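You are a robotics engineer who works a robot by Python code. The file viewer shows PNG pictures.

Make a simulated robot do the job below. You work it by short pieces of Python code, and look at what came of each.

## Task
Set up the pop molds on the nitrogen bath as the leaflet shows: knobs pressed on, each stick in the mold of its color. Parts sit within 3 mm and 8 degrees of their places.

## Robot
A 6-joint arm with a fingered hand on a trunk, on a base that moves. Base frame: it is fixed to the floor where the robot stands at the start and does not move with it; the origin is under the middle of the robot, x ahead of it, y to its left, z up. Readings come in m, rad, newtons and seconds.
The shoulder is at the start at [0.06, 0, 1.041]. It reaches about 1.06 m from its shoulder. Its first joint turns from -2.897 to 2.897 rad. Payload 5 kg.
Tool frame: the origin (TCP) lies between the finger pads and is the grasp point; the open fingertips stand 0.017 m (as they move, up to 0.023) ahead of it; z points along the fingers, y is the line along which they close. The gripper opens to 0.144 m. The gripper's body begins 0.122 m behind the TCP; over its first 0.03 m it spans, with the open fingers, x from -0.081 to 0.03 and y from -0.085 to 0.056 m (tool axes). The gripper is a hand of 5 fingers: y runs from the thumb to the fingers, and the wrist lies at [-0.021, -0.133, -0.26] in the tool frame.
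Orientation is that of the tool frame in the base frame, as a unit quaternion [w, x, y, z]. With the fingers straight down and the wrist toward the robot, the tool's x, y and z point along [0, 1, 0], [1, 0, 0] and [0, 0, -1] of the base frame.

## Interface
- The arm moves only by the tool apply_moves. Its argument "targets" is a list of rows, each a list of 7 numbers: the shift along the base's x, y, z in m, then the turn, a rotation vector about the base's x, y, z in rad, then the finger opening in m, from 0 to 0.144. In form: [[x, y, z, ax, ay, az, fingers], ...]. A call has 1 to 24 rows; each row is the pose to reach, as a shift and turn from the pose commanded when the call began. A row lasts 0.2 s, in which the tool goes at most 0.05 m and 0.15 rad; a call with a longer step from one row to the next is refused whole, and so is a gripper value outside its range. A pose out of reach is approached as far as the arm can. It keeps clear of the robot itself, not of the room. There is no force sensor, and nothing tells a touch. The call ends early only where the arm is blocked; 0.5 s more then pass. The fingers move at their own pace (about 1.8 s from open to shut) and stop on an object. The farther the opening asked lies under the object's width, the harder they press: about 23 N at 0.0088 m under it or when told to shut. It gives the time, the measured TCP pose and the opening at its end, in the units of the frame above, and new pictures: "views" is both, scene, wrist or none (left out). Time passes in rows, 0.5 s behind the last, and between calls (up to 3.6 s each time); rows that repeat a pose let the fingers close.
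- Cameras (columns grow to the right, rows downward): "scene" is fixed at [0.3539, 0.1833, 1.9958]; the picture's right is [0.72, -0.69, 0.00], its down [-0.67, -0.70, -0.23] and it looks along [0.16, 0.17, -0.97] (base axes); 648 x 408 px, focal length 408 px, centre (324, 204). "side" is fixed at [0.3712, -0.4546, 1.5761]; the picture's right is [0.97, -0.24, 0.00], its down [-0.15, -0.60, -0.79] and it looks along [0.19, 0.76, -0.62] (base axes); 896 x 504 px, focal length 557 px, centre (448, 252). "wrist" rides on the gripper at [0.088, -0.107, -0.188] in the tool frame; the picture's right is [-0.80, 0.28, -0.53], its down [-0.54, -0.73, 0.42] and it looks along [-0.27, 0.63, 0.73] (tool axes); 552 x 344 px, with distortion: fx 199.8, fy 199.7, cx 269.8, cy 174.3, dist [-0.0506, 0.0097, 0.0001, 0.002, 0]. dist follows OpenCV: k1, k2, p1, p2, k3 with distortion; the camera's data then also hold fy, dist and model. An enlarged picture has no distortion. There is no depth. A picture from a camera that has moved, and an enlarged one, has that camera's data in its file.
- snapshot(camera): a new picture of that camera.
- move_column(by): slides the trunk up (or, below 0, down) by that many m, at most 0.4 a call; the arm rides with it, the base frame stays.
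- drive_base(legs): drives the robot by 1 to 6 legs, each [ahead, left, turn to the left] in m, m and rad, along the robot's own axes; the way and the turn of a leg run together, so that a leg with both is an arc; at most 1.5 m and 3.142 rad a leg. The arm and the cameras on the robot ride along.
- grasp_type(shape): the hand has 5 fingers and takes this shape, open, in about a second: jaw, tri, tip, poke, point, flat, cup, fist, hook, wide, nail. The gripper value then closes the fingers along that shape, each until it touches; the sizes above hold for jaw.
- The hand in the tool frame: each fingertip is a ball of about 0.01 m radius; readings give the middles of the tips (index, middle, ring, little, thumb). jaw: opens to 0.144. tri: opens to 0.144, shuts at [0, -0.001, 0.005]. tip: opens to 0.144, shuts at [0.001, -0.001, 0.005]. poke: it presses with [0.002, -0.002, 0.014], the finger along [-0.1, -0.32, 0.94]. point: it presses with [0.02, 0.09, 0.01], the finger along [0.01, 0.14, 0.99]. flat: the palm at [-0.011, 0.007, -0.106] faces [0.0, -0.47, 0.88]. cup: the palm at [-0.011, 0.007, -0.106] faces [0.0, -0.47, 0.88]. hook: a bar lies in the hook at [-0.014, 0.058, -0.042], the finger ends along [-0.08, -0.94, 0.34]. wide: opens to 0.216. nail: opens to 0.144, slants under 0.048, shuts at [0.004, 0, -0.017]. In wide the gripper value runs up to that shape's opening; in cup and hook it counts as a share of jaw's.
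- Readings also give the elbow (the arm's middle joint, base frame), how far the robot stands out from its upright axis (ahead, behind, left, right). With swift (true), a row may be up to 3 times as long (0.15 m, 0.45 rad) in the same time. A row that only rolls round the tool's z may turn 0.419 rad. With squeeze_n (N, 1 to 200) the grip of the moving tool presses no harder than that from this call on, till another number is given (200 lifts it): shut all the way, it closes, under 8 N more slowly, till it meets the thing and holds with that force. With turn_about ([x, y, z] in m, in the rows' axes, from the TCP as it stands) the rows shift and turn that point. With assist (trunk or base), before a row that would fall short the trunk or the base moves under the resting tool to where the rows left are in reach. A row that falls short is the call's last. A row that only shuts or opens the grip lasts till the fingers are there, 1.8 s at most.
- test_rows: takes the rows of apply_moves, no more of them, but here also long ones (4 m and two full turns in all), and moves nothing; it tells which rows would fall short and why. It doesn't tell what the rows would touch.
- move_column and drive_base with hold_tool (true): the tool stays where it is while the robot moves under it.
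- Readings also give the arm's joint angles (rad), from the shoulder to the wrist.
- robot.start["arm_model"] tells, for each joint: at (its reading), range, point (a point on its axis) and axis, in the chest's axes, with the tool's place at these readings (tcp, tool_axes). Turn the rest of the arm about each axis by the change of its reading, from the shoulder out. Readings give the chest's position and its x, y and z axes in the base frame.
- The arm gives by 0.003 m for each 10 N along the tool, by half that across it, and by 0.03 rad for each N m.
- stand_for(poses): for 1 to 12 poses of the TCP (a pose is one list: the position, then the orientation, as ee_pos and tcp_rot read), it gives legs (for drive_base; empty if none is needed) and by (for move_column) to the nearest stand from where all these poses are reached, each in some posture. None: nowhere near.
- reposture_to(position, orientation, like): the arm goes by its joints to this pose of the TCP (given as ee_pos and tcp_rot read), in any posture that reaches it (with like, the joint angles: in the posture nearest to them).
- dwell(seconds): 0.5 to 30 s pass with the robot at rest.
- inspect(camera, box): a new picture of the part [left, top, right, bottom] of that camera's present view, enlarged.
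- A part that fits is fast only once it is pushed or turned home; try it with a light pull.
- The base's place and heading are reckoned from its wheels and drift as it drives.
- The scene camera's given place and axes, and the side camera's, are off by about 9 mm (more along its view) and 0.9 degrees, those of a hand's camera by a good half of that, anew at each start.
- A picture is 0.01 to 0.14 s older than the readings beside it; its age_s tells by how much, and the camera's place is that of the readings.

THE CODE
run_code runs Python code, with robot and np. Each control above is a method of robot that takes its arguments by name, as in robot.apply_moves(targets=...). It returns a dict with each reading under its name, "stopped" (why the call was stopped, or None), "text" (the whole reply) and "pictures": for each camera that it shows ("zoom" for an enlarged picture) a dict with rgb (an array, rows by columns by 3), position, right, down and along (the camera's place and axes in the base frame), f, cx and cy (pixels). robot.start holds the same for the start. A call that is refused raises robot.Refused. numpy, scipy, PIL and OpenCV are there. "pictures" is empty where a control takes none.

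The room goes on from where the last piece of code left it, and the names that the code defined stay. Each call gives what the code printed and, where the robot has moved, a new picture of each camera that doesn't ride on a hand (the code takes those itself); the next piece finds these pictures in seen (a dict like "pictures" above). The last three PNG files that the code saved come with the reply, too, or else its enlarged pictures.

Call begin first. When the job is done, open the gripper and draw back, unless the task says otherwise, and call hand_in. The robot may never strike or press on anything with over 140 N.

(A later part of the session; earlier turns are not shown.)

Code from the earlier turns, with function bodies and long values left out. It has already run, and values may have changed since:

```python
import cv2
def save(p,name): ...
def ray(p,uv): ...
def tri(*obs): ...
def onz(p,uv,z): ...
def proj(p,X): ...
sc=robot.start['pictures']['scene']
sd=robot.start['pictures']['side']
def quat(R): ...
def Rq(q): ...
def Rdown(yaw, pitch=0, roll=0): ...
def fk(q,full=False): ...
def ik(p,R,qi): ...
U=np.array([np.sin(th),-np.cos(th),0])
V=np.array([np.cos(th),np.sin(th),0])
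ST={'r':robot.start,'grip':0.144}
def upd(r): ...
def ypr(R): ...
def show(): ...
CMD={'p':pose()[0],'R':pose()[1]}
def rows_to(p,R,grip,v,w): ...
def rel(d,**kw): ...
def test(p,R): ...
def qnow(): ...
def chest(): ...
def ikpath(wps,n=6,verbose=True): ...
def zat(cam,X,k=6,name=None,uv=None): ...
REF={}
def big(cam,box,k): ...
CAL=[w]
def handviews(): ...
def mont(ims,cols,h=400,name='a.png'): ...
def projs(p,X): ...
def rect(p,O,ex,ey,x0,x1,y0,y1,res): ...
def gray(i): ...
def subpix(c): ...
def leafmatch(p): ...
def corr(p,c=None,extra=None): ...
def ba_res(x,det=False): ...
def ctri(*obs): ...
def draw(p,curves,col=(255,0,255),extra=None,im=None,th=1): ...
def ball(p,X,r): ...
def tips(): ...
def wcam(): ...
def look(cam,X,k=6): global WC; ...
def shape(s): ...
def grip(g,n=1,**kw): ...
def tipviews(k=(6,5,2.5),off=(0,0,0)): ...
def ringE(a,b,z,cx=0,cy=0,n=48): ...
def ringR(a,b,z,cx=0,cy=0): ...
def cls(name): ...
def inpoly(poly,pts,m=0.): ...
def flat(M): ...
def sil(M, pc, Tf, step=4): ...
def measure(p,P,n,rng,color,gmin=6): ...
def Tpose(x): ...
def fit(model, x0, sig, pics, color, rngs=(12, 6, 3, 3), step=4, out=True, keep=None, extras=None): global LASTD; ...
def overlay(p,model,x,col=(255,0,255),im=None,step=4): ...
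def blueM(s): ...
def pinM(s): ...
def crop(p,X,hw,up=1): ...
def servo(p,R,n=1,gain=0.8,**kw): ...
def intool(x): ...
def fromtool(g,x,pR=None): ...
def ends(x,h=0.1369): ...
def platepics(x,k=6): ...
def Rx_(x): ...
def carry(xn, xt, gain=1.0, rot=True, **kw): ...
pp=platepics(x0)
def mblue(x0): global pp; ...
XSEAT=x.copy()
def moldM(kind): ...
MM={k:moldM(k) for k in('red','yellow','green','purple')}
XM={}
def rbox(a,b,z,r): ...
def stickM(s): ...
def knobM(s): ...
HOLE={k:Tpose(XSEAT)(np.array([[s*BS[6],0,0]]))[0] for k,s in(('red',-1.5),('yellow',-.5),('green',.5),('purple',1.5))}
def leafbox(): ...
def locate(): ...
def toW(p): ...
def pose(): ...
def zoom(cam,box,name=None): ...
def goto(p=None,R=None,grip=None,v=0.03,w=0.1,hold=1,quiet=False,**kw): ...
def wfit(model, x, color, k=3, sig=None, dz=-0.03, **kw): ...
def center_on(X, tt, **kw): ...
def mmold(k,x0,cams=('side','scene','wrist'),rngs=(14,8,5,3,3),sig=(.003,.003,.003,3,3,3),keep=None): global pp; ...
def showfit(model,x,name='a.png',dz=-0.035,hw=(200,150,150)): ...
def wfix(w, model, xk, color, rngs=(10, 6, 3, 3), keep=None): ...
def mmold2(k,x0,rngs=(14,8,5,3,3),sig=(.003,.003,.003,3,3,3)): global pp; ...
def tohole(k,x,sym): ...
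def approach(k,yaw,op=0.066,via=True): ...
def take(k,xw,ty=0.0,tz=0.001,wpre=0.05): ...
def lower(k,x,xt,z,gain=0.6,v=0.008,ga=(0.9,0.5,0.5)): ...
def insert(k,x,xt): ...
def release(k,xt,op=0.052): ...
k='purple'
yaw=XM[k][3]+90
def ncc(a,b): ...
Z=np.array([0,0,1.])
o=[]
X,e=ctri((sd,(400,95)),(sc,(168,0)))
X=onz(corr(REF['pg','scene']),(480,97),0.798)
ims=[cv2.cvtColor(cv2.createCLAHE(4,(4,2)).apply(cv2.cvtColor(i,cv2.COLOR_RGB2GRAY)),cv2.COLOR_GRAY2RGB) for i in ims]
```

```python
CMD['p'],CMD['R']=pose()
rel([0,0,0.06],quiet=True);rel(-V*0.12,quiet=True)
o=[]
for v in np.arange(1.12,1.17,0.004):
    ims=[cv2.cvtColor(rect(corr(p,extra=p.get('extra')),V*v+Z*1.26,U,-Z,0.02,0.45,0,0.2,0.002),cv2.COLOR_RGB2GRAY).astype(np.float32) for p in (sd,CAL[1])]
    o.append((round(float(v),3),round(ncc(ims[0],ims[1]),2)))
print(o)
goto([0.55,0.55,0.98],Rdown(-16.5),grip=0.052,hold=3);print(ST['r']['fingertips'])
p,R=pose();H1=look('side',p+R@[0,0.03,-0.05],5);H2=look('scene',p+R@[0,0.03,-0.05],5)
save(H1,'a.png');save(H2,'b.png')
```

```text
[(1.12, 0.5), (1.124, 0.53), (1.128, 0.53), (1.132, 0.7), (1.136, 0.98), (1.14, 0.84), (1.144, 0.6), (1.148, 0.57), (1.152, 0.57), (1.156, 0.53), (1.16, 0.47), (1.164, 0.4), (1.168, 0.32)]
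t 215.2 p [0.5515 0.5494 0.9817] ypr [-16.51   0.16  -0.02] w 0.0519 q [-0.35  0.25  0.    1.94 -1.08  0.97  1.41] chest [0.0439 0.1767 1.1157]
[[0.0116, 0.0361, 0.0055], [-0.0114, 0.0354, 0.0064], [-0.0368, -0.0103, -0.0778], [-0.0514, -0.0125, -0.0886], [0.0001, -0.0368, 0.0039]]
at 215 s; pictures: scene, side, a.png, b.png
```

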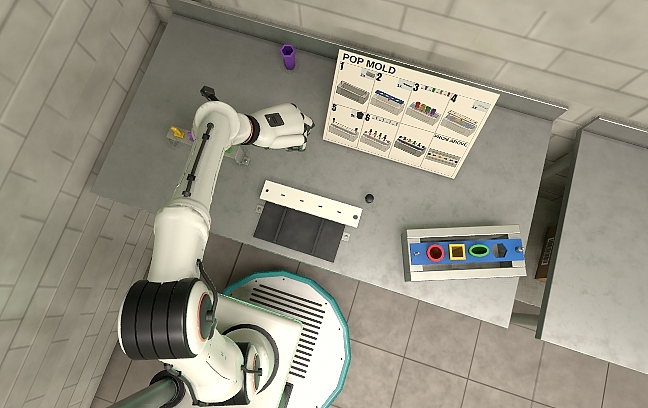

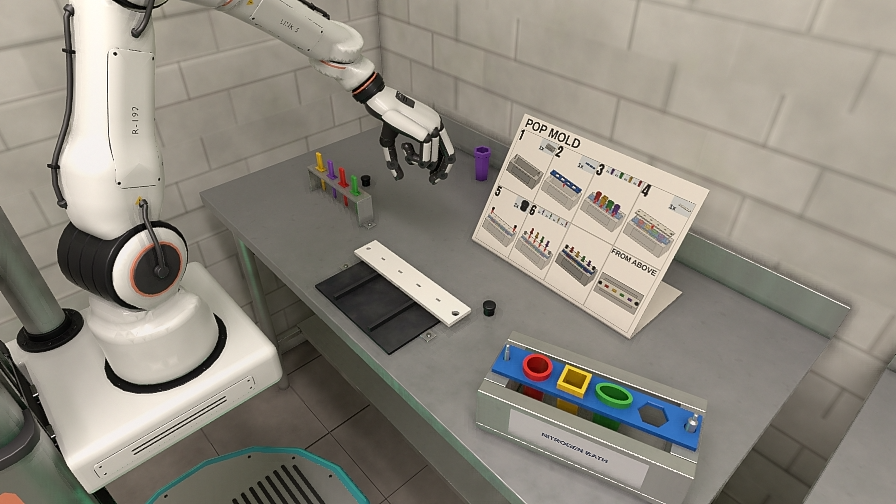

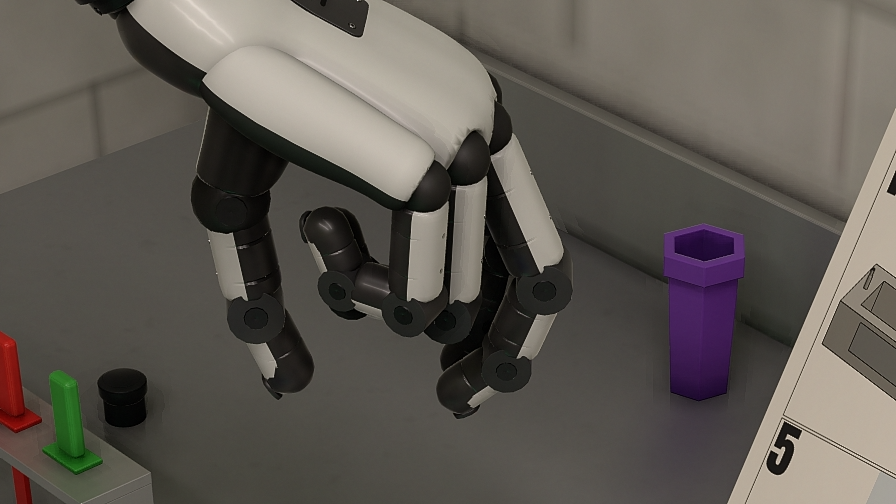

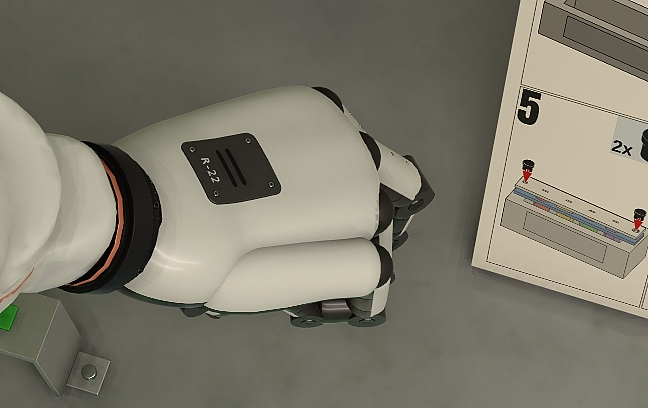

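```python
p,R=pose()
for n,a,b in [('midPIP',(544,290),(414,201)),('littlePIP',(403,315),(368,319)),('littleDIP',(336,291),(309,319)),('littleMCP',(432,187),(377,262)),('ringMCP',(470,157),(378,208)),('midMCP',(495,125),(366,152))]:
    X,e=ctri((H1,a),(H2,b));print(n,R.T@(X-p),e)
def onplane(pic,uv,xt_):
    o,d=ray(corr(pic),np.array(uv)+.5);o=R.T@(o-p);d=R.T@d;return o+d*(xt_-o[0])/d[0]
print('midDIP',onplane(H1,(506,371),-0.024),'thumbIP',onplane(H1,(256,317),-0.011),'thumbnail',onplane(H1,(279,398),0),'midnail',onplane(H1,(460,416),-0.012))
print('index MCP edge',[ (lambda o,d:(R.T@(o-p)+R.T@d*((-0.10-(R.T@(o-p))[2])/(R.T@d)[2])))(*ray(corr(H2),uv)) for uv in [(316,87),(342,103),(270,88)]])
```

```text
midPIP [-0.0199  0.072  -0.0445] [0.0002, 0.0002]
littlePIP [-0.072   0.02   -0.0612] [0.0006, 0.0006]
littleDIP [-0.0596 -0.0066 -0.0642] [0.0009, 0.0009]
littleMCP [-0.0666  0.0313 -0.1125] [0.0002, 0.0002]
ringMCP [-0.0426  0.044  -0.1132] [0.0001, 0.0001]
midMCP [-0.0142  0.052  -0.1129] [0.0, 0.0]
midDIP [-0.024   0.0566 -0.0091] thumbIP [-0.011  -0.0466 -0.0241] thumbnail [ 0.     -0.0407  0.0207] midnail [-0.012   0.0367  0.0202]
index MCP edge [array([ 0.0338,  0.0476, -0.1   ]), array([ 0.0203,  0.0551, -0.1   ]), array([ 0.0438,  0.0274, -0.1   ])]
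at 215 s; pictures: none, as the robot has not moved
```

```python
for ro in (15,20,25):
    Rt=Rdown(-16.5,1.5,ro);c,C=chest()
    print(ro,'tool z',Rt[:,2],'wrist u,v',(XM[k][:3]+Rt@[-0.021,-0.133,-0.26])@np.c_[U,V])
    for dz in (0,0.05):
        print('  ',ik(C.T@(XM[k][:3]+[0,0,dz]-c),C.T@Rt,qnow()))
goto([0.62,0.2,1.0],Rdown(48),quiet=True)
shape('tip');grip(0.052,3);goto(hold=2)
p,R=pose();H1=look('wrist',p+R@[0,0.03,-0.03],2.2);H2=look('scene',p+R@[0,0.03,-0.05],5);H3=look('side',p+R@[0,0.0,-0.03],5)
save(H1,'a.png');save(H2,'b.png');save(H3,'c.png')
```

```text
15 tool z [ 0.0986  0.2406 -0.9656] wrist u,v [-0.3653  0.8949]
   (array([-0.3098,  1.2036,  0.    ,  0.6601, -0.9286,  0.9869,  1.2676]), np.float64(4.84226990101324e-12))
   (array([-0.3099,  1.1514,  0.    ,  0.6333, -0.9122,  1.0627,  1.1827]), np.float64(1.4911286603890205e-10))
20 tool z [ 0.1222  0.3204 -0.9394] wrist u,v [-0.3505  0.8802]
   (array([-0.2968,  1.1179,  0.    ,  0.8402, -0.9364,  0.8103,  1.4482]), np.float64(3.408902216402346e-12))
   (array([-0.2968,  1.0573,  0.    ,  0.8256, -0.9015,  0.8785,  1.3561]), np.float64(1.6545452902878656e-11))
25 tool z [ 0.1451  0.3976 -0.906 ] wrist u,v [-0.3364  0.8662]
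   (array([-0.2836,  1.06  ,  0.    ,  0.9737, -0.9779,  0.6571,  1.6343]), np.float64(2.119987187142494e-09))
   (array([-0.2837,  0.9938,  0.    ,  0.9664, -0.9188,  0.719 ,  1.5258]), np.float64(1.9779408862833298e-09))
tip 0.1336 [[0.0009, 0.0783, 0.0049], [-0.0117, -0.0066, -0.0639], [-0.0368, -0.0103, -0.0778], [-0.0514, -0.0125, -0.0886], [0.0004, -0.0797, 0.0044]]
w 0.0528 [[0.0005, 0.0356, 0.0064], [-0.0125, -0.0055, -0.0674], [-0.0355, -0.0102, -0.0789], [-0.0519, -0.0114, -0.0884], [0.0001, -0.0374, 0.0036]]
t 223.3 p [0.6202 0.2001 1.0002] ypr [47.66 -0.26 -0.02] w 0.0528 q [ 0.75  0.18  0.    1.98  0.56  0.97 -1.87] chest [0.045  0.1752 1.115 ]
at 223 s; pictures: scene, side, a.png, b.png, c.png
```

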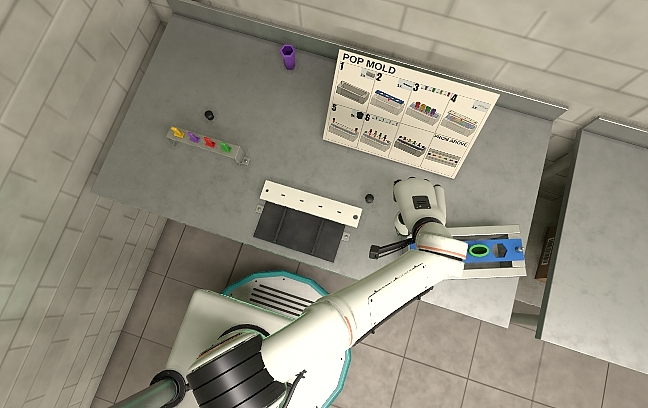

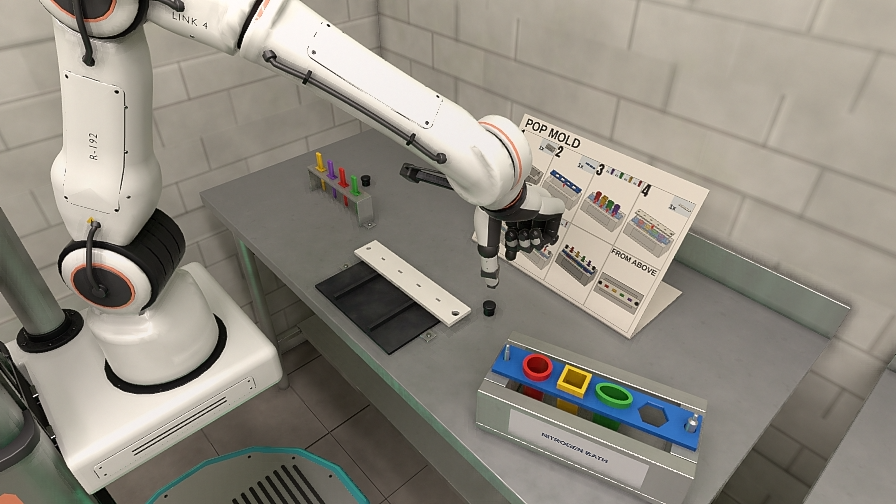

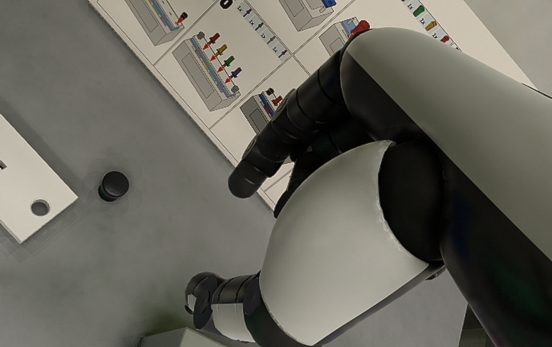

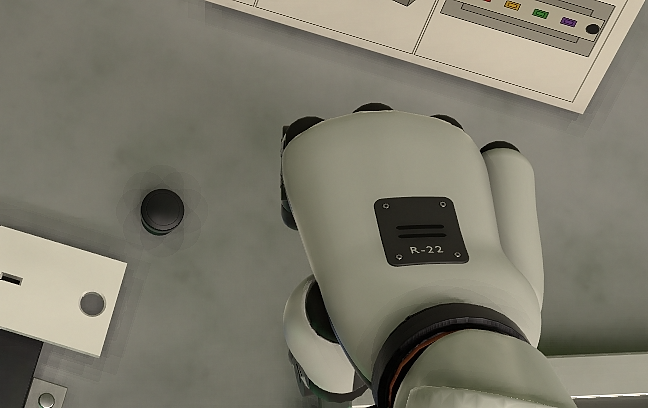

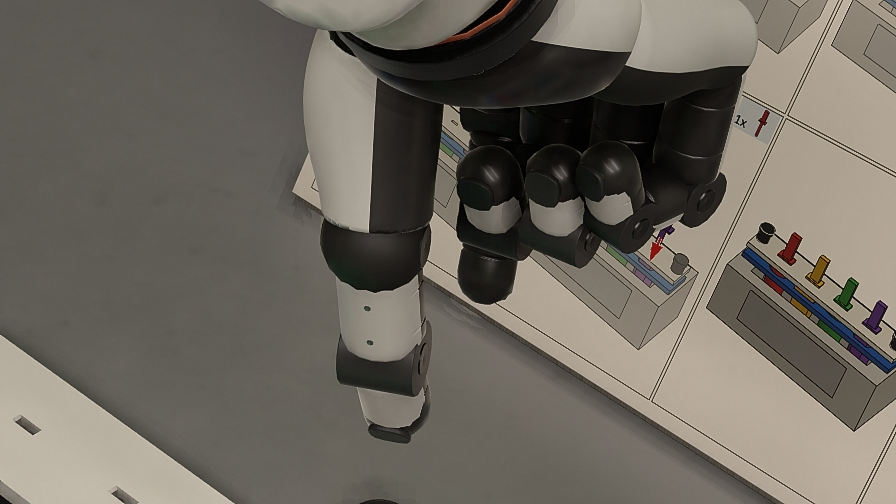

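```python
PP=np.array([0.0003,-0.0009,0.005])
Rg=Rdown(XM[k][3]+30,1.5,20);pin_=XM[k][:3]-[0,0,0.005];pg=pin_-Rg@PP
goto([0.55,0.52,1.04],Rdown(20),grip=0.056,quiet=True)
goto(pg-V*0.13+[0,0,0.08],Rg,quiet=True)
goto(pg-V*0.03+[0,0,0.04],Rg,v=0.02,quiet=True);goto(pg+[0,0,0.035],Rg,v=0.006,hold=3);print(CMD['p'],ST['r']['fingertips'])
x=mmold(k,XM[k],cams=('side','scene'),sig=(.002,.002,.001,1,0,0));print((x-XM[k])[:4])
w,xw=wfit(MM[k],XM[k],k)
v=tipviews((6,4,3));save(v[0],'a.png');save(overlay(w,MM[k],xw,(0,255,255)),'b.png');save(v[1],'c.png')
```

```text
t 232.6 p [0.7751 0.7881 0.9156] ypr [-16.92  -1.42  19.63] w 0.0565 q [-0.29  1.06  0.    0.85 -0.91  0.85  1.38] chest [0.044  0.1783 1.1164]
[0.7735 0.7871 0.9166] [[0.0014, 0.0385, 0.0054], [-0.0125, -0.0055, -0.0674], [-0.0355, -0.0102, -0.0789], [-0.0519, -0.0114, -0.0884], [0.0001, -0.0396, 0.0041]]
fit [  0.7733   0.7892   0.8821 -46.0243   0.       0.       0.0238   0.024    0.0118   0.0025   0.0056   0.0843] [(186, 0.2), (38, 0.07)]
[-0.0001 -0.0001  0.      0.4369]
wrist sees shift [-0.0003  0.0024  0.0011  0.      0.      0.    ] 85 in tool [-0.0082 -0.0037  0.0315]
at 233 s; pictures: scene, side, a.png, b.png, c.png
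```

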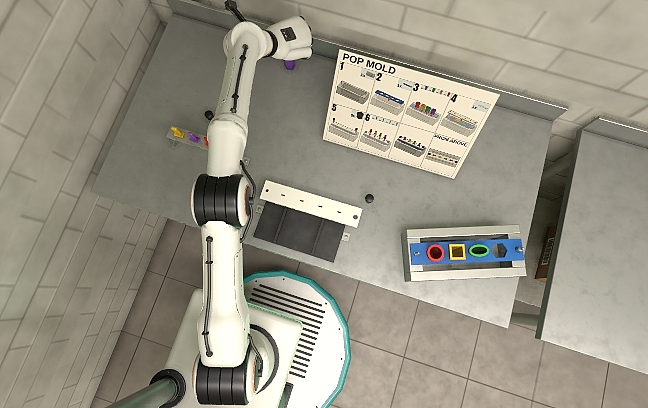

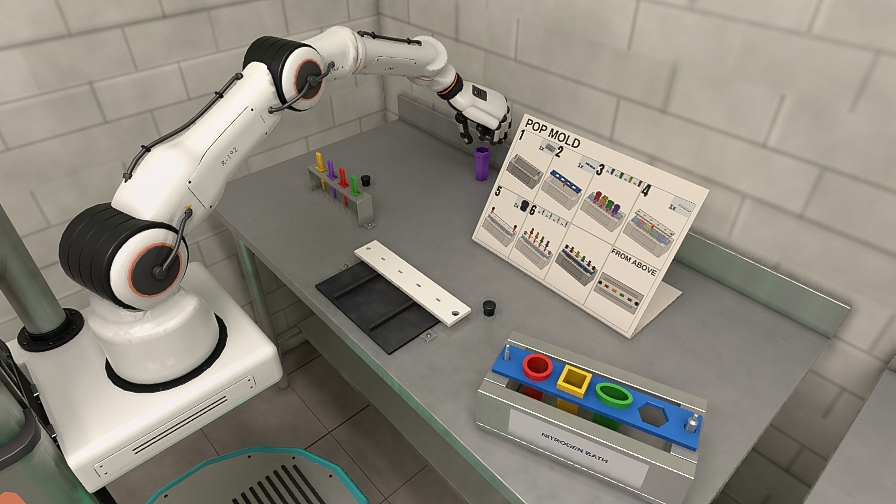

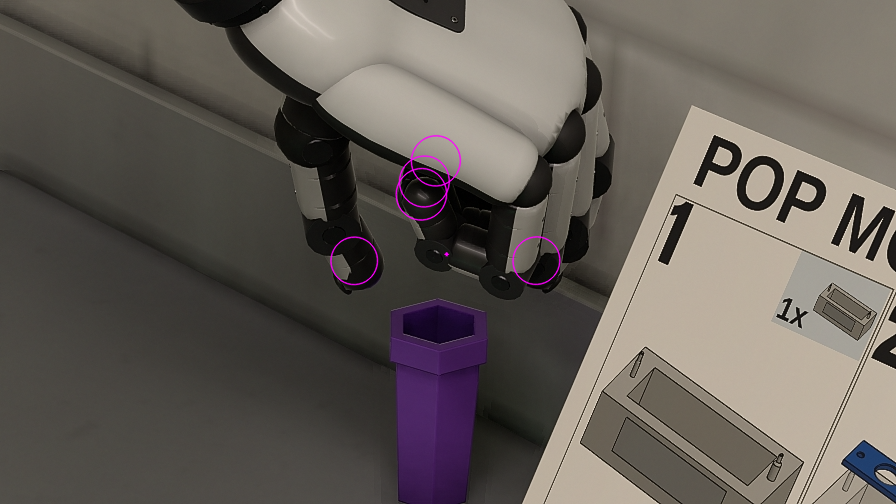

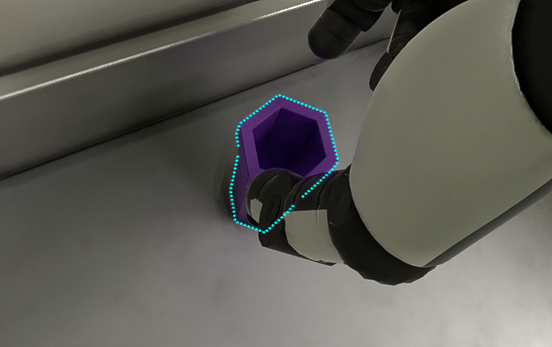

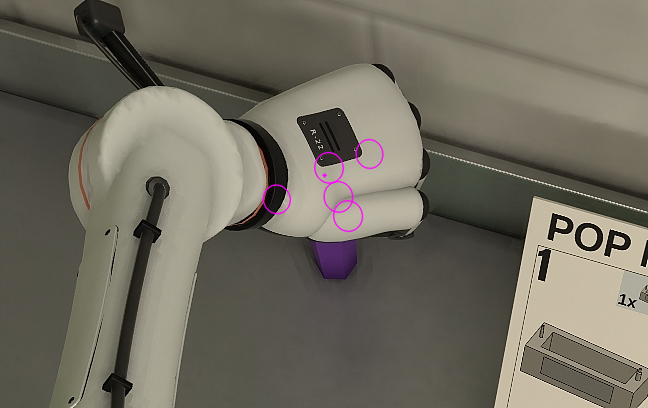

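```python
d=center_on((xw[:3]+XM[k][:3])/2-[0,0,0.0058],PP);print(d)
rel([d[0]*0.7,d[1]*0.7,-0.008],v=0.006,quiet=True);rel([0,0,d[2]+0.008],v=0.006,hold=3);print(CMD['p'],ST['r']['fingertips'],(tips()-XM[k][:3])[[0,4]]@Rdown(XM[k][3]+30))
grip(0.048,1);grip(0.0,2,squeeze_n=10)
rel([0,0,0.015],v=0.005,hold=2)
x0=XM[k].copy();x0[2]+=0.015;x=mmold(k,x0);print(intool(x)[0]);showfit(MM[k],x)
```

```text
[-0.0017  0.0002 -0.0342]
t 235.2 p [0.7744 0.7881 0.8816] ypr [-16.93  -1.49  19.72] w 0.0565 q [-0.3   1.1   0.    0.86 -0.94  0.8   1.45] chest [0.044  0.1783 1.1164]
[0.7724 0.7873 0.8824] [[0.0014, 0.0385, 0.0054], [-0.0125, -0.0055, -0.0674], [-0.0355, -0.0102, -0.0789], [-0.0519, -0.0114, -0.0884], [0.0001, -0.0396, 0.0041]] [[ 0.002   0.0399  0.004 ]
 [ 0.001  -0.0382  0.0052]]
w 0.0483 [[-0.0003, 0.0347, 0.0067], [-0.0123, -0.0057, -0.067], [-0.0355, -0.0102, -0.0789], [-0.0519, -0.0114, -0.0884], [0.0005, -0.0347, 0.0048]]
w 0.0384 [[0.0004, 0.0276, 0.0059], [-0.012, -0.0058, -0.0791], [-0.0352, -0.0089, -0.089], [-0.0516, -0.0088, -0.0965], [-0.0001, -0.0299, 0.0042]]
t 239.2 p [0.7737 0.7873 0.8988] ypr [-16.93  -1.49  19.72] w 0.0384 q [-0.3   1.09  0.    0.86 -0.92  0.83  1.42] chest [0.044  0.1784 1.1164]
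fit [  0.776    0.7901   0.8994 -45.4367   1.373   -1.0203   0.0238   0.024    0.0118   0.0025   0.0056   0.0843] [(132, 0.18), (19, 1.28), (111, 0.33)]
[0.0033 0.0014 0.0006]
at 239 s; pictures: scene, side, a.png
```

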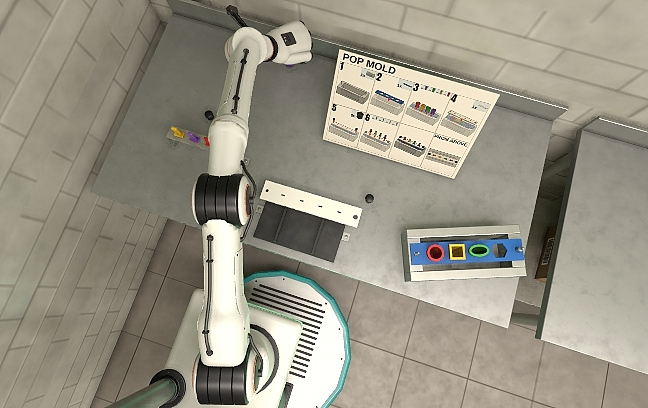

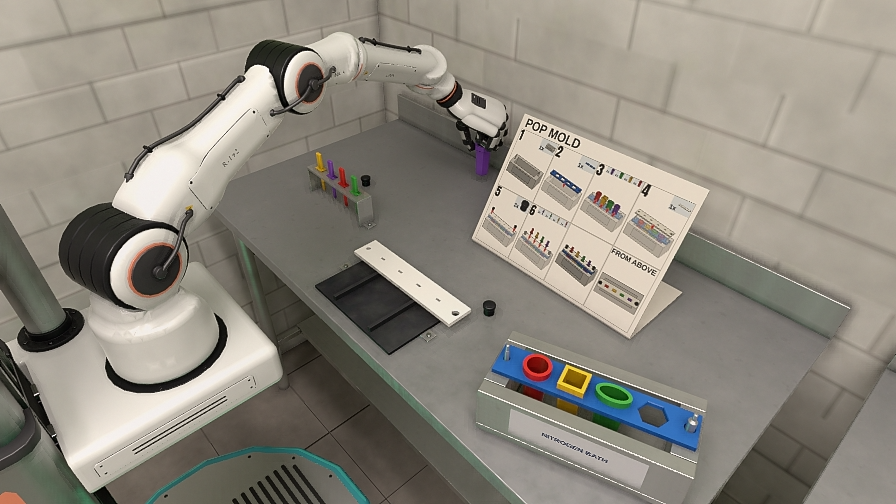

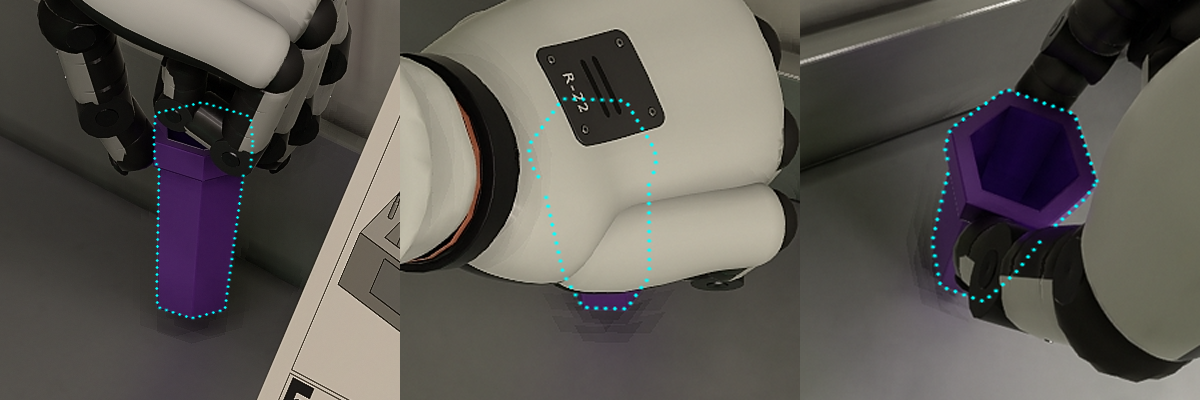

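```python
g=intool(x)
rel(-V*0.17,v=0.02,hold=3)
x=mmold(k,fromtool(g,x));
xt=x.copy();xt[2]=0.886;xt[4:6]=0;carry(x,xt,gain=0.9,v=0.005,hold=2)
x=mmold(k,xt);showfit(MM[k],x)
```

```text
t 241.8 p [0.6257 0.7065 0.8989] ypr [-16.93  -1.49  19.72] w 0.0384 q [-0.38  0.62  0.    1.69 -1.3   0.63  2.05] chest [0.0434 0.178  1.1164]
fit [  0.6264   0.7084   0.8999 -45.766    1.2267  -0.8295   0.0238   0.024    0.0118   0.0025   0.0056   0.0843] [(132, 0.26), (0, 0), (100, 0.16)]
t 242.9 p [0.6245 0.7075 0.8849] ypr [-17.06  -2.18  19.91] w 0.0385 q [-0.39  0.64  0.    1.7  -1.37  0.62  2.14] chest [0.0434 0.178  1.1164]
fit [  0.6265   0.711    0.8872 -46.9249   0.7892  -0.5208   0.0238   0.024    0.0118   0.0025   0.0056   0.0843] [(127, 0.22), (0, 0), (99, 0.66)]
at 243 s; pictures: scene, side, a.png
```

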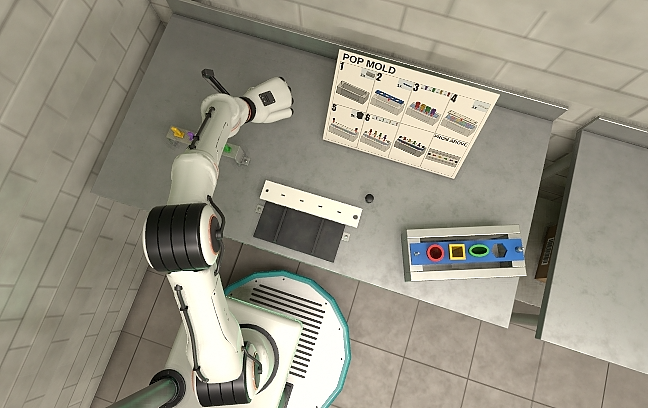

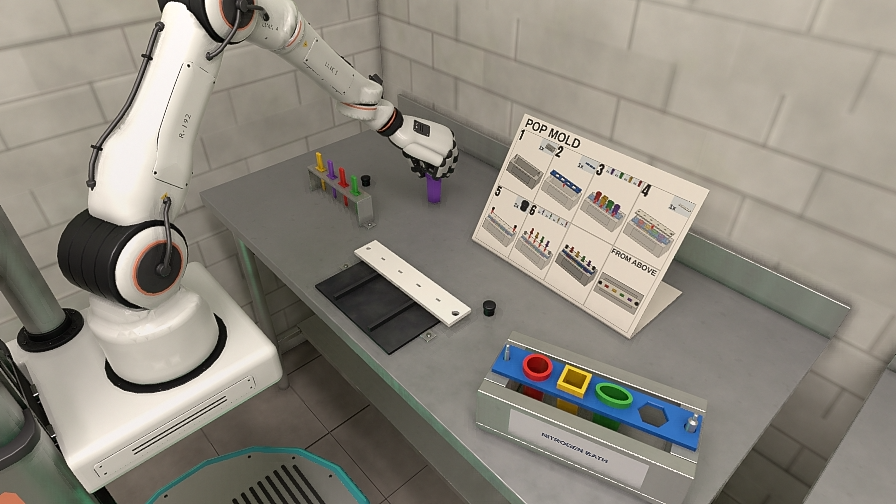

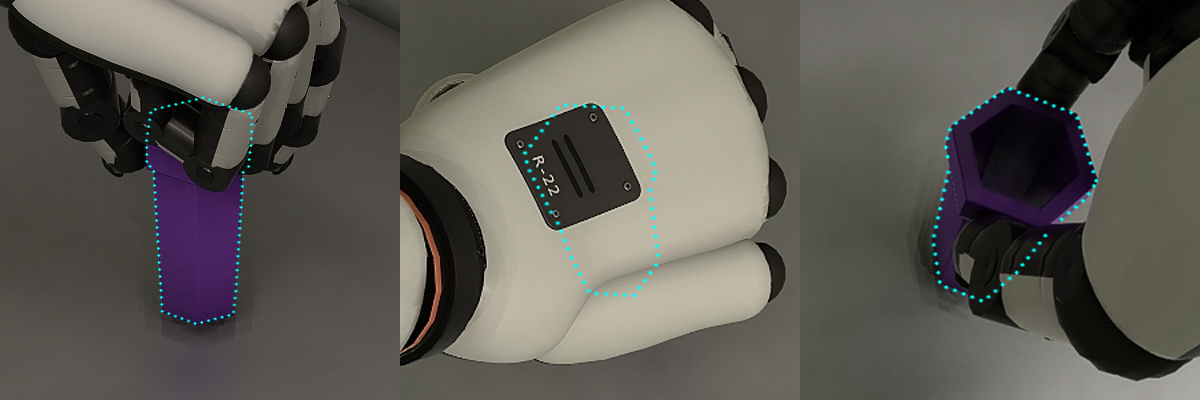

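```python
rel([0,0,-0.0048],v=0.0025,hold=3)
grip(0.056,2)
rel([0,0,0.035],v=0.008,quiet=True);rel([0,0,0.09],quiet=True)
goto([0.52,0.55,1.05],Rdown(43),quiet=True);shape('tri');grip(0.064,2)
x0=x.copy();x0[2]=0.8822;x0[4:6]=0
XM[k]=mmold(k,x0,cams=('side','scene'),sig=(.003,.003,.002,4,0,0));showfit(MM[k],XM[k])
```

```text
t 244.0 p [0.6234 0.7068 0.8805] ypr [-17.06  -2.18  19.91] w 0.0385 q [-0.39  0.65  0.    1.7  -1.39  0.62  2.15] chest [0.0434 0.178  1.1164]
w 0.0562 [[-0.0009, 0.0384, 0.0056], [-0.0119, -0.0055, -0.0669], [-0.0348, -0.0095, -0.0796], [-0.0522, -0.0103, -0.0883], [0.0011, -0.0391, 0.0038]]
tri 0.1356 [[0.0124, 0.0788, 0.0045], [-0.0128, 0.0783, 0.006], [-0.0348, -0.0095, -0.0796], [-0.0513, -0.0112, -0.0884], [0.0003, -0.0811, 0.003]]
w 0.0644 [[0.0116, 0.0424, 0.0063], [-0.0124, 0.0416, 0.0059], [-0.0351, -0.0101, -0.0777], [-0.0517, -0.0127, -0.088], [0.0003, -0.0434, 0.0043]]
fit [  0.6251   0.7103   0.882  -46.1986   0.       0.       0.0238   0.024    0.0118   0.0025   0.0056   0.0843] [(195, 0.23), (15, 0.37)]
at 254 s; pictures: scene, side, a.png
```

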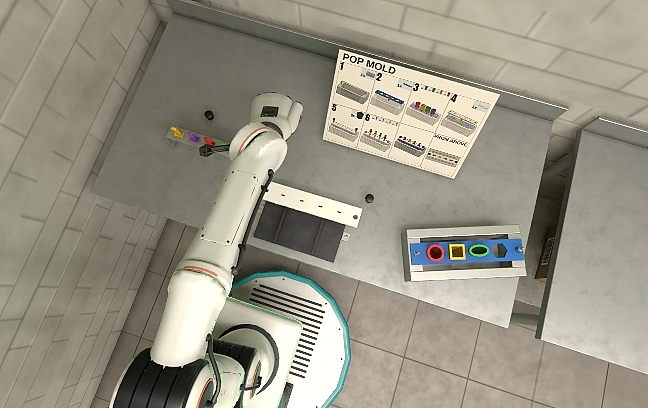

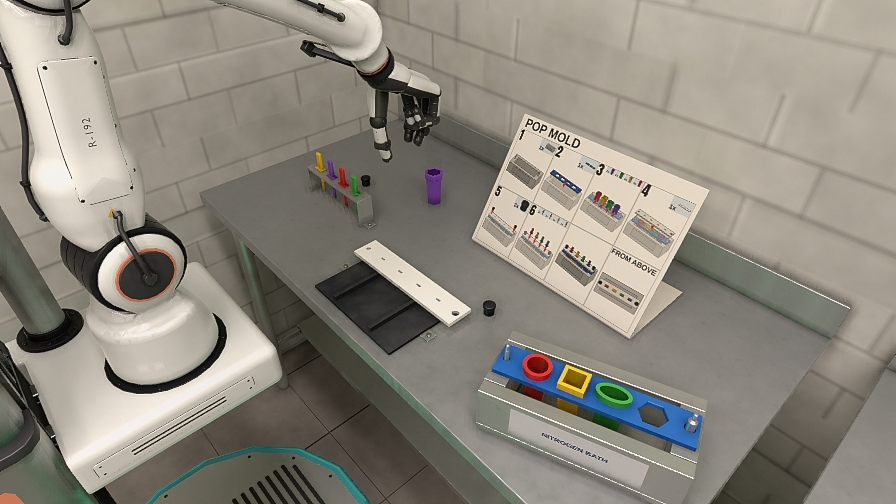

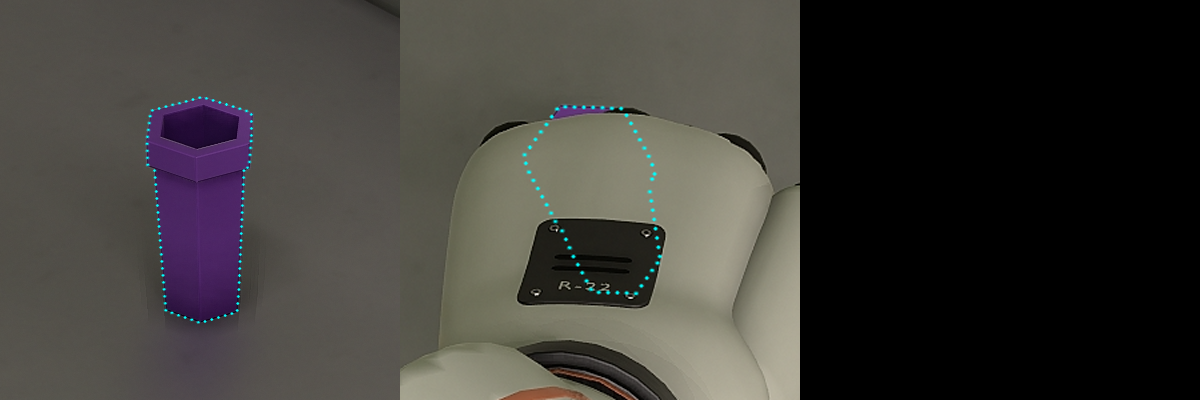

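```python
_goto=goto
def goto(*a,**kw):
    r=_goto(*a,**kw);e=np.linalg.norm(pose()[0]-CMD['p'])
    if e>0.006: print('LAG',round(e,4),r['text'][-300:]);raise RuntimeError('pose not reached')
    return r
w,xw=approach(k,XM[k][3]+90,via=False)
x=take(k,xw,-0.0005,tz=0.0003,wpre=0.049)
if abs(intool(x)[0][2])<0.003 and ST['r']['gripper_width']>0.03:
    x0,xt=tohole(k,x,60);x=mmold2(k,x0)
showfit(MM[k],x,hw=(250,150,120))
```

```text
t 257.6 p [0.6274 0.7108 0.9068] ypr [43.74  0.15  0.06] w 0.0643 q [-0.22  0.64  0.    1.56  0.    0.35 -0.21] chest [0.0437 0.1775 1.1166]
wrist sees shift [-0.0011  0.0009  0.0024 -0.9545  0.      0.    ] 136 in tool [ 0.0027 -0.0022  0.0225]
t 259.8 p [0.6248 0.7103 0.8828] ypr [43.74  0.15  0.06] w 0.0643 q [-0.23  0.67  0.    1.57  0.03  0.3  -0.2 ] chest [0.0437 0.1775 1.1166]
wrist sees shift [-0.001   0.0025  0.0019  0.      0.      0.    ] 148 in tool [ 0.0023  0.0012 -0.001 ]
w 0.0465 [[0.0122, 0.0325, 0.0062], [-0.0124, 0.0335, 0.0057], [-0.0351, -0.0104, -0.0794], [-0.0505, -0.0116, -0.0879], [-0.0003, -0.0349, 0.0042]]
w 0.0394 [[0.0118, 0.0283, 0.0054], [-0.0114, 0.0278, 0.0056], [-0.0348, -0.0096, -0.083], [-0.0502, -0.011, -0.0914], [-0.0002, -0.0311, 0.0047]]
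t 263.6 p [0.625  0.7089 0.8999] ypr [43.74  0.15  0.06] w 0.0369 q [-0.23  0.65  0.    1.57  0.01  0.33 -0.2 ] chest [0.0437 0.1775 1.1166]
fit [  0.6247   0.7116   0.8966 -45.6506  -0.4676   0.0612   0.0238   0.024    0.0118   0.0025   0.0056   0.0843] [(155, 0.38), (16, 1.69), (122, 0.33)]
[0.0021 0.0017 0.0034]
at 264 s; pictures: scene, side, a.png
```

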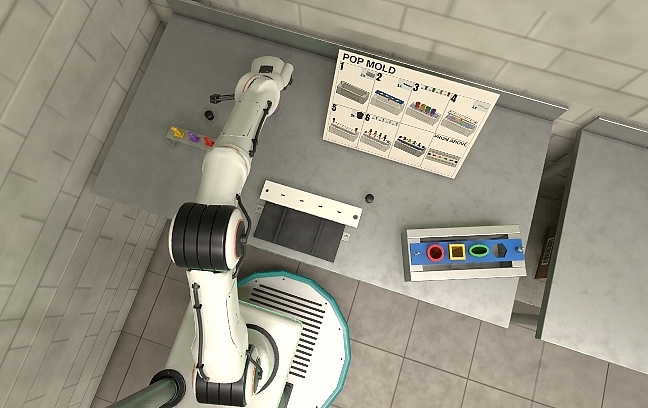

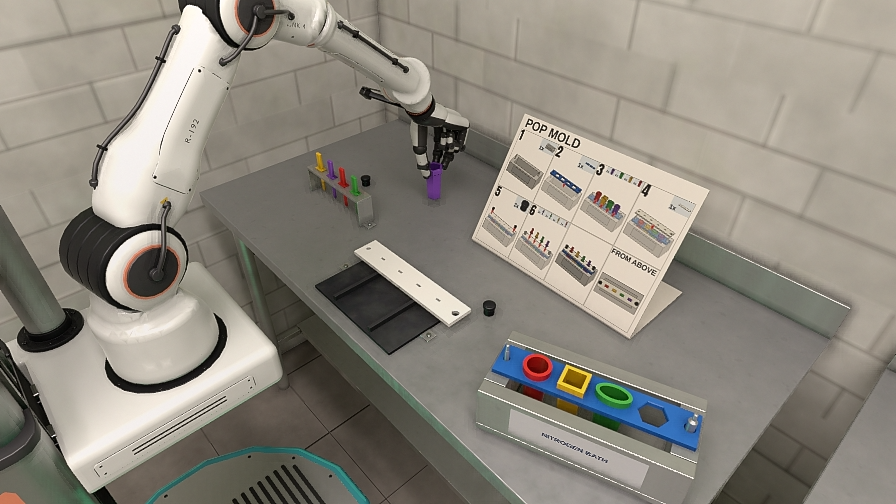

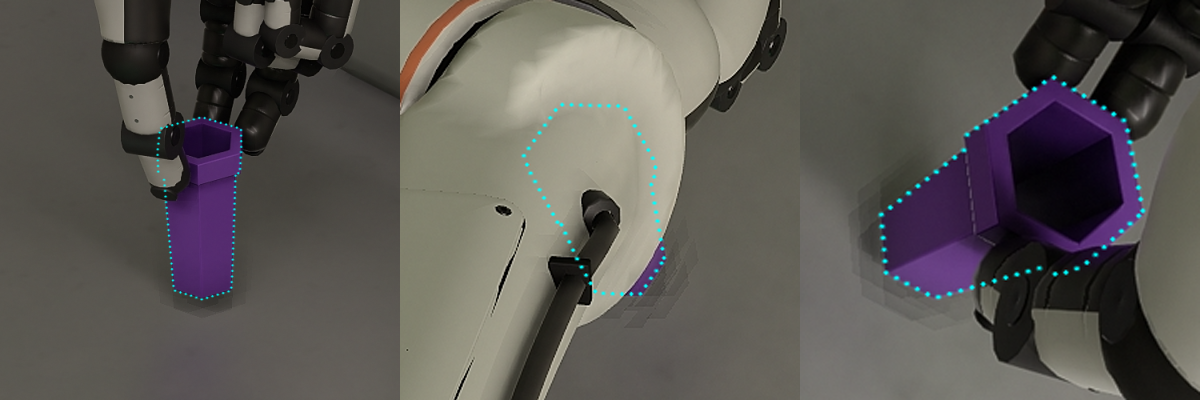

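```python
x0,xt=tohole(k,x,60);x=mmold2(k,x0);showfit(MM[k],x,hw=(250,150,120))
```

```text
t 275.5 p [ 0.7672 -0.0594  0.9969] ypr [48.17  0.16  0.43] w 0.037 q [ 1.06  0.89  0.    0.9   0.21  1.55 -2.03] chest [0.0452 0.1737 1.1169]
top err [ 0.     -0.0027  0.0941] bottom err [-0.0004 -0.0028  0.0101] ang -1.270160065136821 [ 0.1433 -0.2226] [271, 146, 32] wx [0.0056 0.0082 0.0032]
at 276 s; pictures: scene, side, a.png
```

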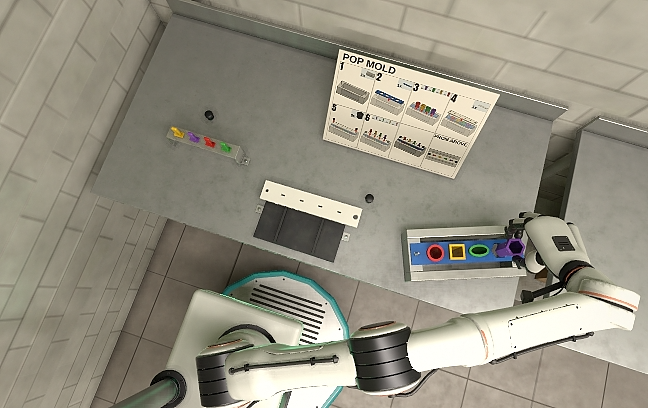

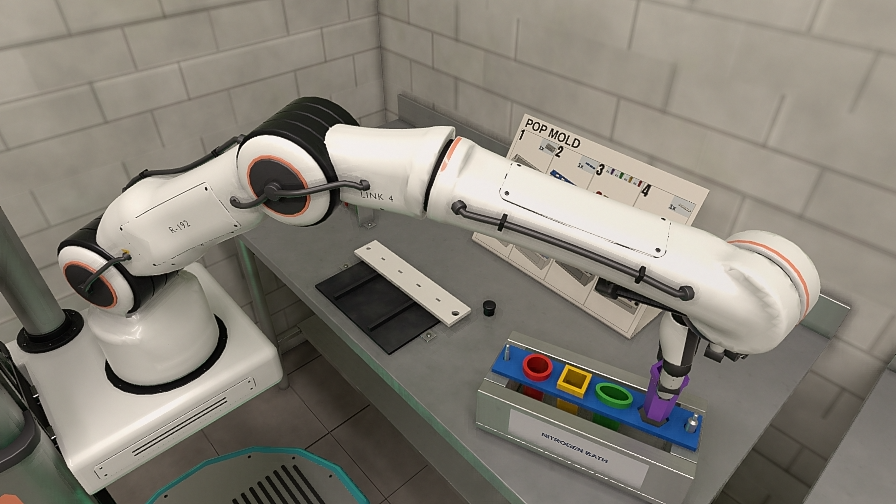

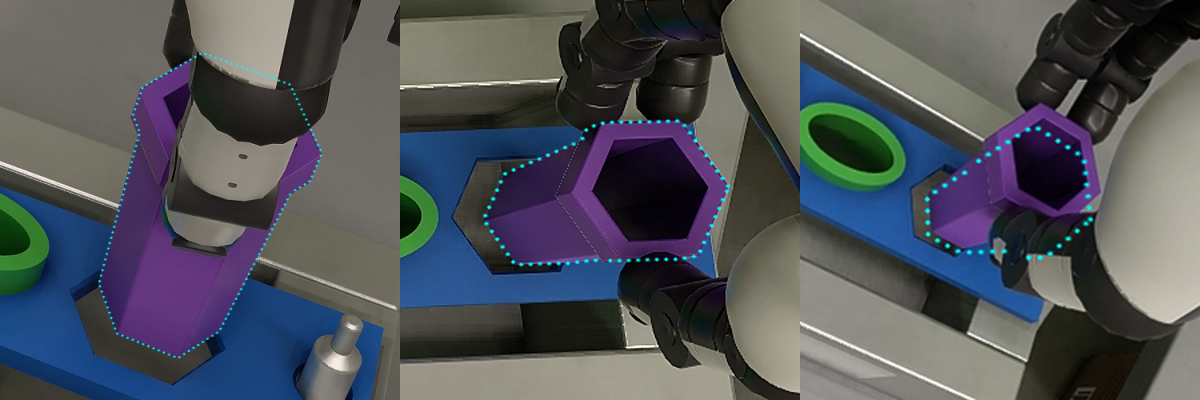

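```python
def mmold2(k,x0,rngs=(14,8,5,3,3),sig=(.003,.003,.003,3,3,3)):
    global pp
    pp=[look(c,x0[:3]-[0,0,0.035],6) for c in ('side','scene')]
    s=list(sig)+[0]*6
    if k=='red': s[3]=0
    zt=x0[2]-0.9017
    x=fit(MM[k],x0,s,pp,k,rngs=rngs,step=3,keep=lambda V:V[:,2]>-zt+0.002,out=False)
    T=Tpose(x);print('top err',x[:3]-HOLE[k],'bottom err',T(np.array([0,0,-0.084]))-HOLE[k],'ang',x[3]-XSEAT[3],x[4:6],[len(d[0]) for d in LASTD]);return x
x=mmold2(k,x);carry(x,xt,gain=0.8,hold=3);x=mmold2(k,xt)
if np.abs(Tpose(x)(np.array([0,0,-0.084]))-HOLE[k])[:2].max()<0.002:
    x=insert(k,x,xt)
showfit(MM[k],x,hw=(200,120,100),dz=0)
```

```text
top err [-0.     -0.0027  0.0941] bottom err [-0.0004 -0.0029  0.0101] ang -1.2753641966176943 [ 0.1383 -0.2413] [271, 144]
t 277.0 p [ 0.7666 -0.0568  0.9961] ypr [49.15  0.2   0.54] w 0.037 q [ 1.06  0.89  0.    0.9   0.2   1.56 -2.04] chest [0.0451 0.1737 1.1169]
top err [-0.0004  0.      0.0932] bottom err [-0.0008 -0.0001  0.0092] ang -0.4750119688869958 [ 0.1781 -0.2232] [265, 144]
t 278.9 p [ 0.7663 -0.0571  0.9513] ypr [49.4   0.01  0.36] w 0.037 q [ 1.06  0.92  0.    0.95  0.25  1.48 -2.07] chest [0.0452 0.1737 1.1169]
top err [-0.001   0.0002  0.0498] bottom err [-0.0013  0.0003 -0.0342] ang 0.6793892077241708 [ 0.2642 -0.1008] [110, 82]
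t 281.0 p [ 0.7663 -0.057   0.92  ] ypr [49.   -0.16  0.55] w 0.037 q [ 1.06  0.95  0.    0.98  0.29  1.42 -2.08] chest [0.0452 0.1736 1.1169]
top err [0.0002 0.0005 0.0178] bottom err [-0.0003  0.0007 -0.0662] ang -0.15013045435105 [ 0.3039 -0.1448] [63, 74]
[[0.0127, 0.0278, 0.0067], [-0.0114, 0.0278, 0.0056], [-0.0363, -0.0059, -0.0926], [-0.0527, -0.0074, -0.099], [0.0009, -0.0318, 0.0043]]
at 281 s; pictures: scene, side, a.png
```

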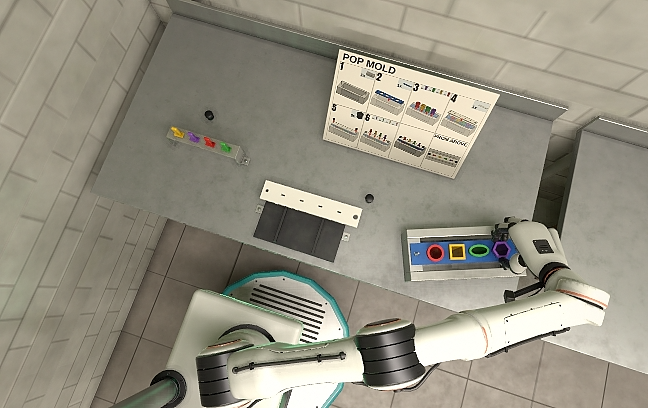

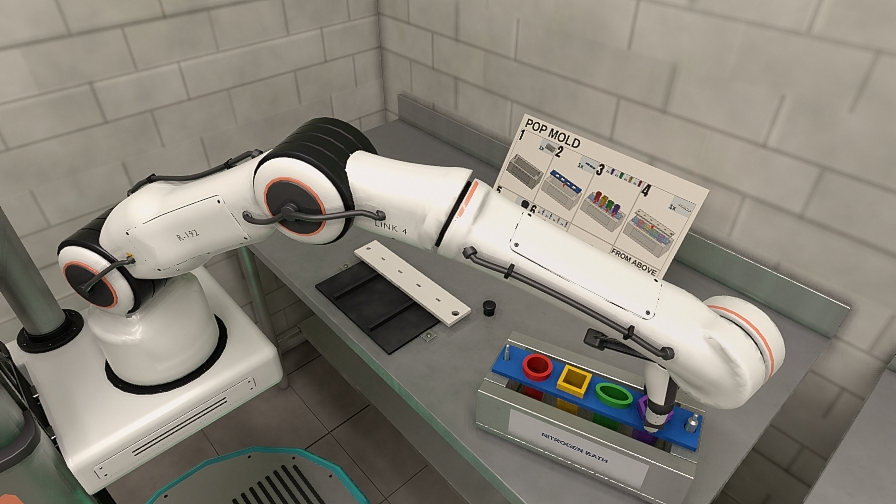

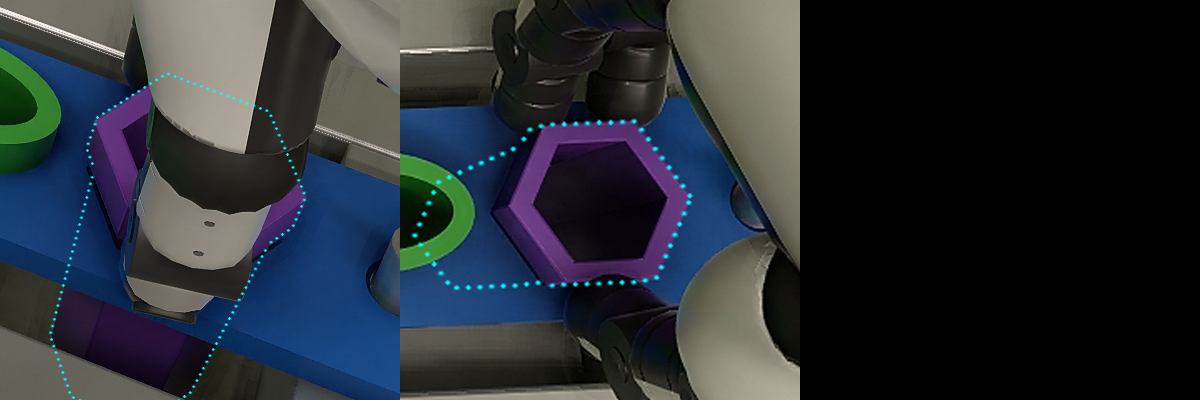

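```python
release(k,xt,0.053)
goto([0.62,0.1,1.06],Rdown(40),quiet=True);goto([0.45,0.68,1.08],Rdown(28),grip=0.07)
def whiteM(s):
    L,W,T,h,r1,r2,pit,sa,sb=s;c=0.001
    def hole(f): return [f(c,0),f(0,-c),f(0,-T)]
    H=[hole(lambda e,z:ringE(r1+e,r1+e,z,-h)),hole(lambda e,z:ringE(r2+e,r2+e,z,h))]
    return {'solids':[np.r_[ringR(L/2,W/2,0),ringR(L/2,W/2,-T)]],'holes':H}
W0=np.array([0.4977,0.3995,0.826,-61.9,0,0,0.2995,0.0578,0.0084,0.1369,0.0049,0.0072,0.058,0.006,0.002])
outer=lambda V_:(np.abs(V_[:,1])>0.02)|(np.abs(V_[:,0])>0.147)
xw0=fit(whiteM,W0,[.003]*3+[1,1,1]+[.001]*3+[0]*6,[REF[n,c] for n in('whiteL','whiteR') for c in('side','scene')],None,rngs=(8,5,3,3),keep=outer)
x0=xw0.copy();x0[:3]+=V*0.004
pp=platepics(x0);XW=fit(whiteM,x0,[.003]*3+[1,1,1]+[0]*9,pp,None,rngs=(14,8,5,3,3),keep=outer);print('nudged by',(XW-xw0)[:4])
mont([overlay(p,whiteM,XW,step=10) for p in pp],2,400,'b.png')
save(rect(corr(pp[3]),XW[:3],Rx_(XW)[:,0],-Rx_(XW)[:,1],0.07,0.155,-0.032,0.032,0.0001),'c.png')
```

```text
w 0.0527 [[0.0123, 0.0368, 0.0063], [-0.0121, 0.0368, 0.0055], [-0.0364, -0.011, -0.08], [-0.0515, -0.0115, -0.0899], [-0.0002, -0.0371, 0.0043]]
top err [-0.0004 -0.0002  0.0126] bottom err [-0.0004 -0.0002 -0.0714] ang -1.3652091538445887 [0. 0.] [113, 60]
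t 293.3 p [0.4511 0.6804 1.081 ] ypr [28.    0.2  -0.12] w 0.0685 q [-0.51  0.09  0.    1.88 -0.71  0.77  0.64] chest [0.0434 0.1765 1.1162]
fit [  0.4976   0.4004   0.8261 -61.8842  -0.0693  -0.0215   0.2996   0.058    0.0081   0.1369   0.0049   0.0072   0.058    0.006    0.002 ] [(295, 0.05), (255, 0.04), (290, 0.08), (235, 0.06)]
fit [  0.5008   0.4023   0.8261 -61.1233  -0.08    -0.0151   0.2996   0.058    0.0081   0.1369   0.0049   0.0072   0.058    0.006    0.002 ] [(291, 0.08), (247, 0.04), (318, 0.05), (249, 0.05)]
nudged by [0.0032 0.0019 0.     0.761 ]
at 293 s; pictures: scene, side, a.png, b.png, c.png
```

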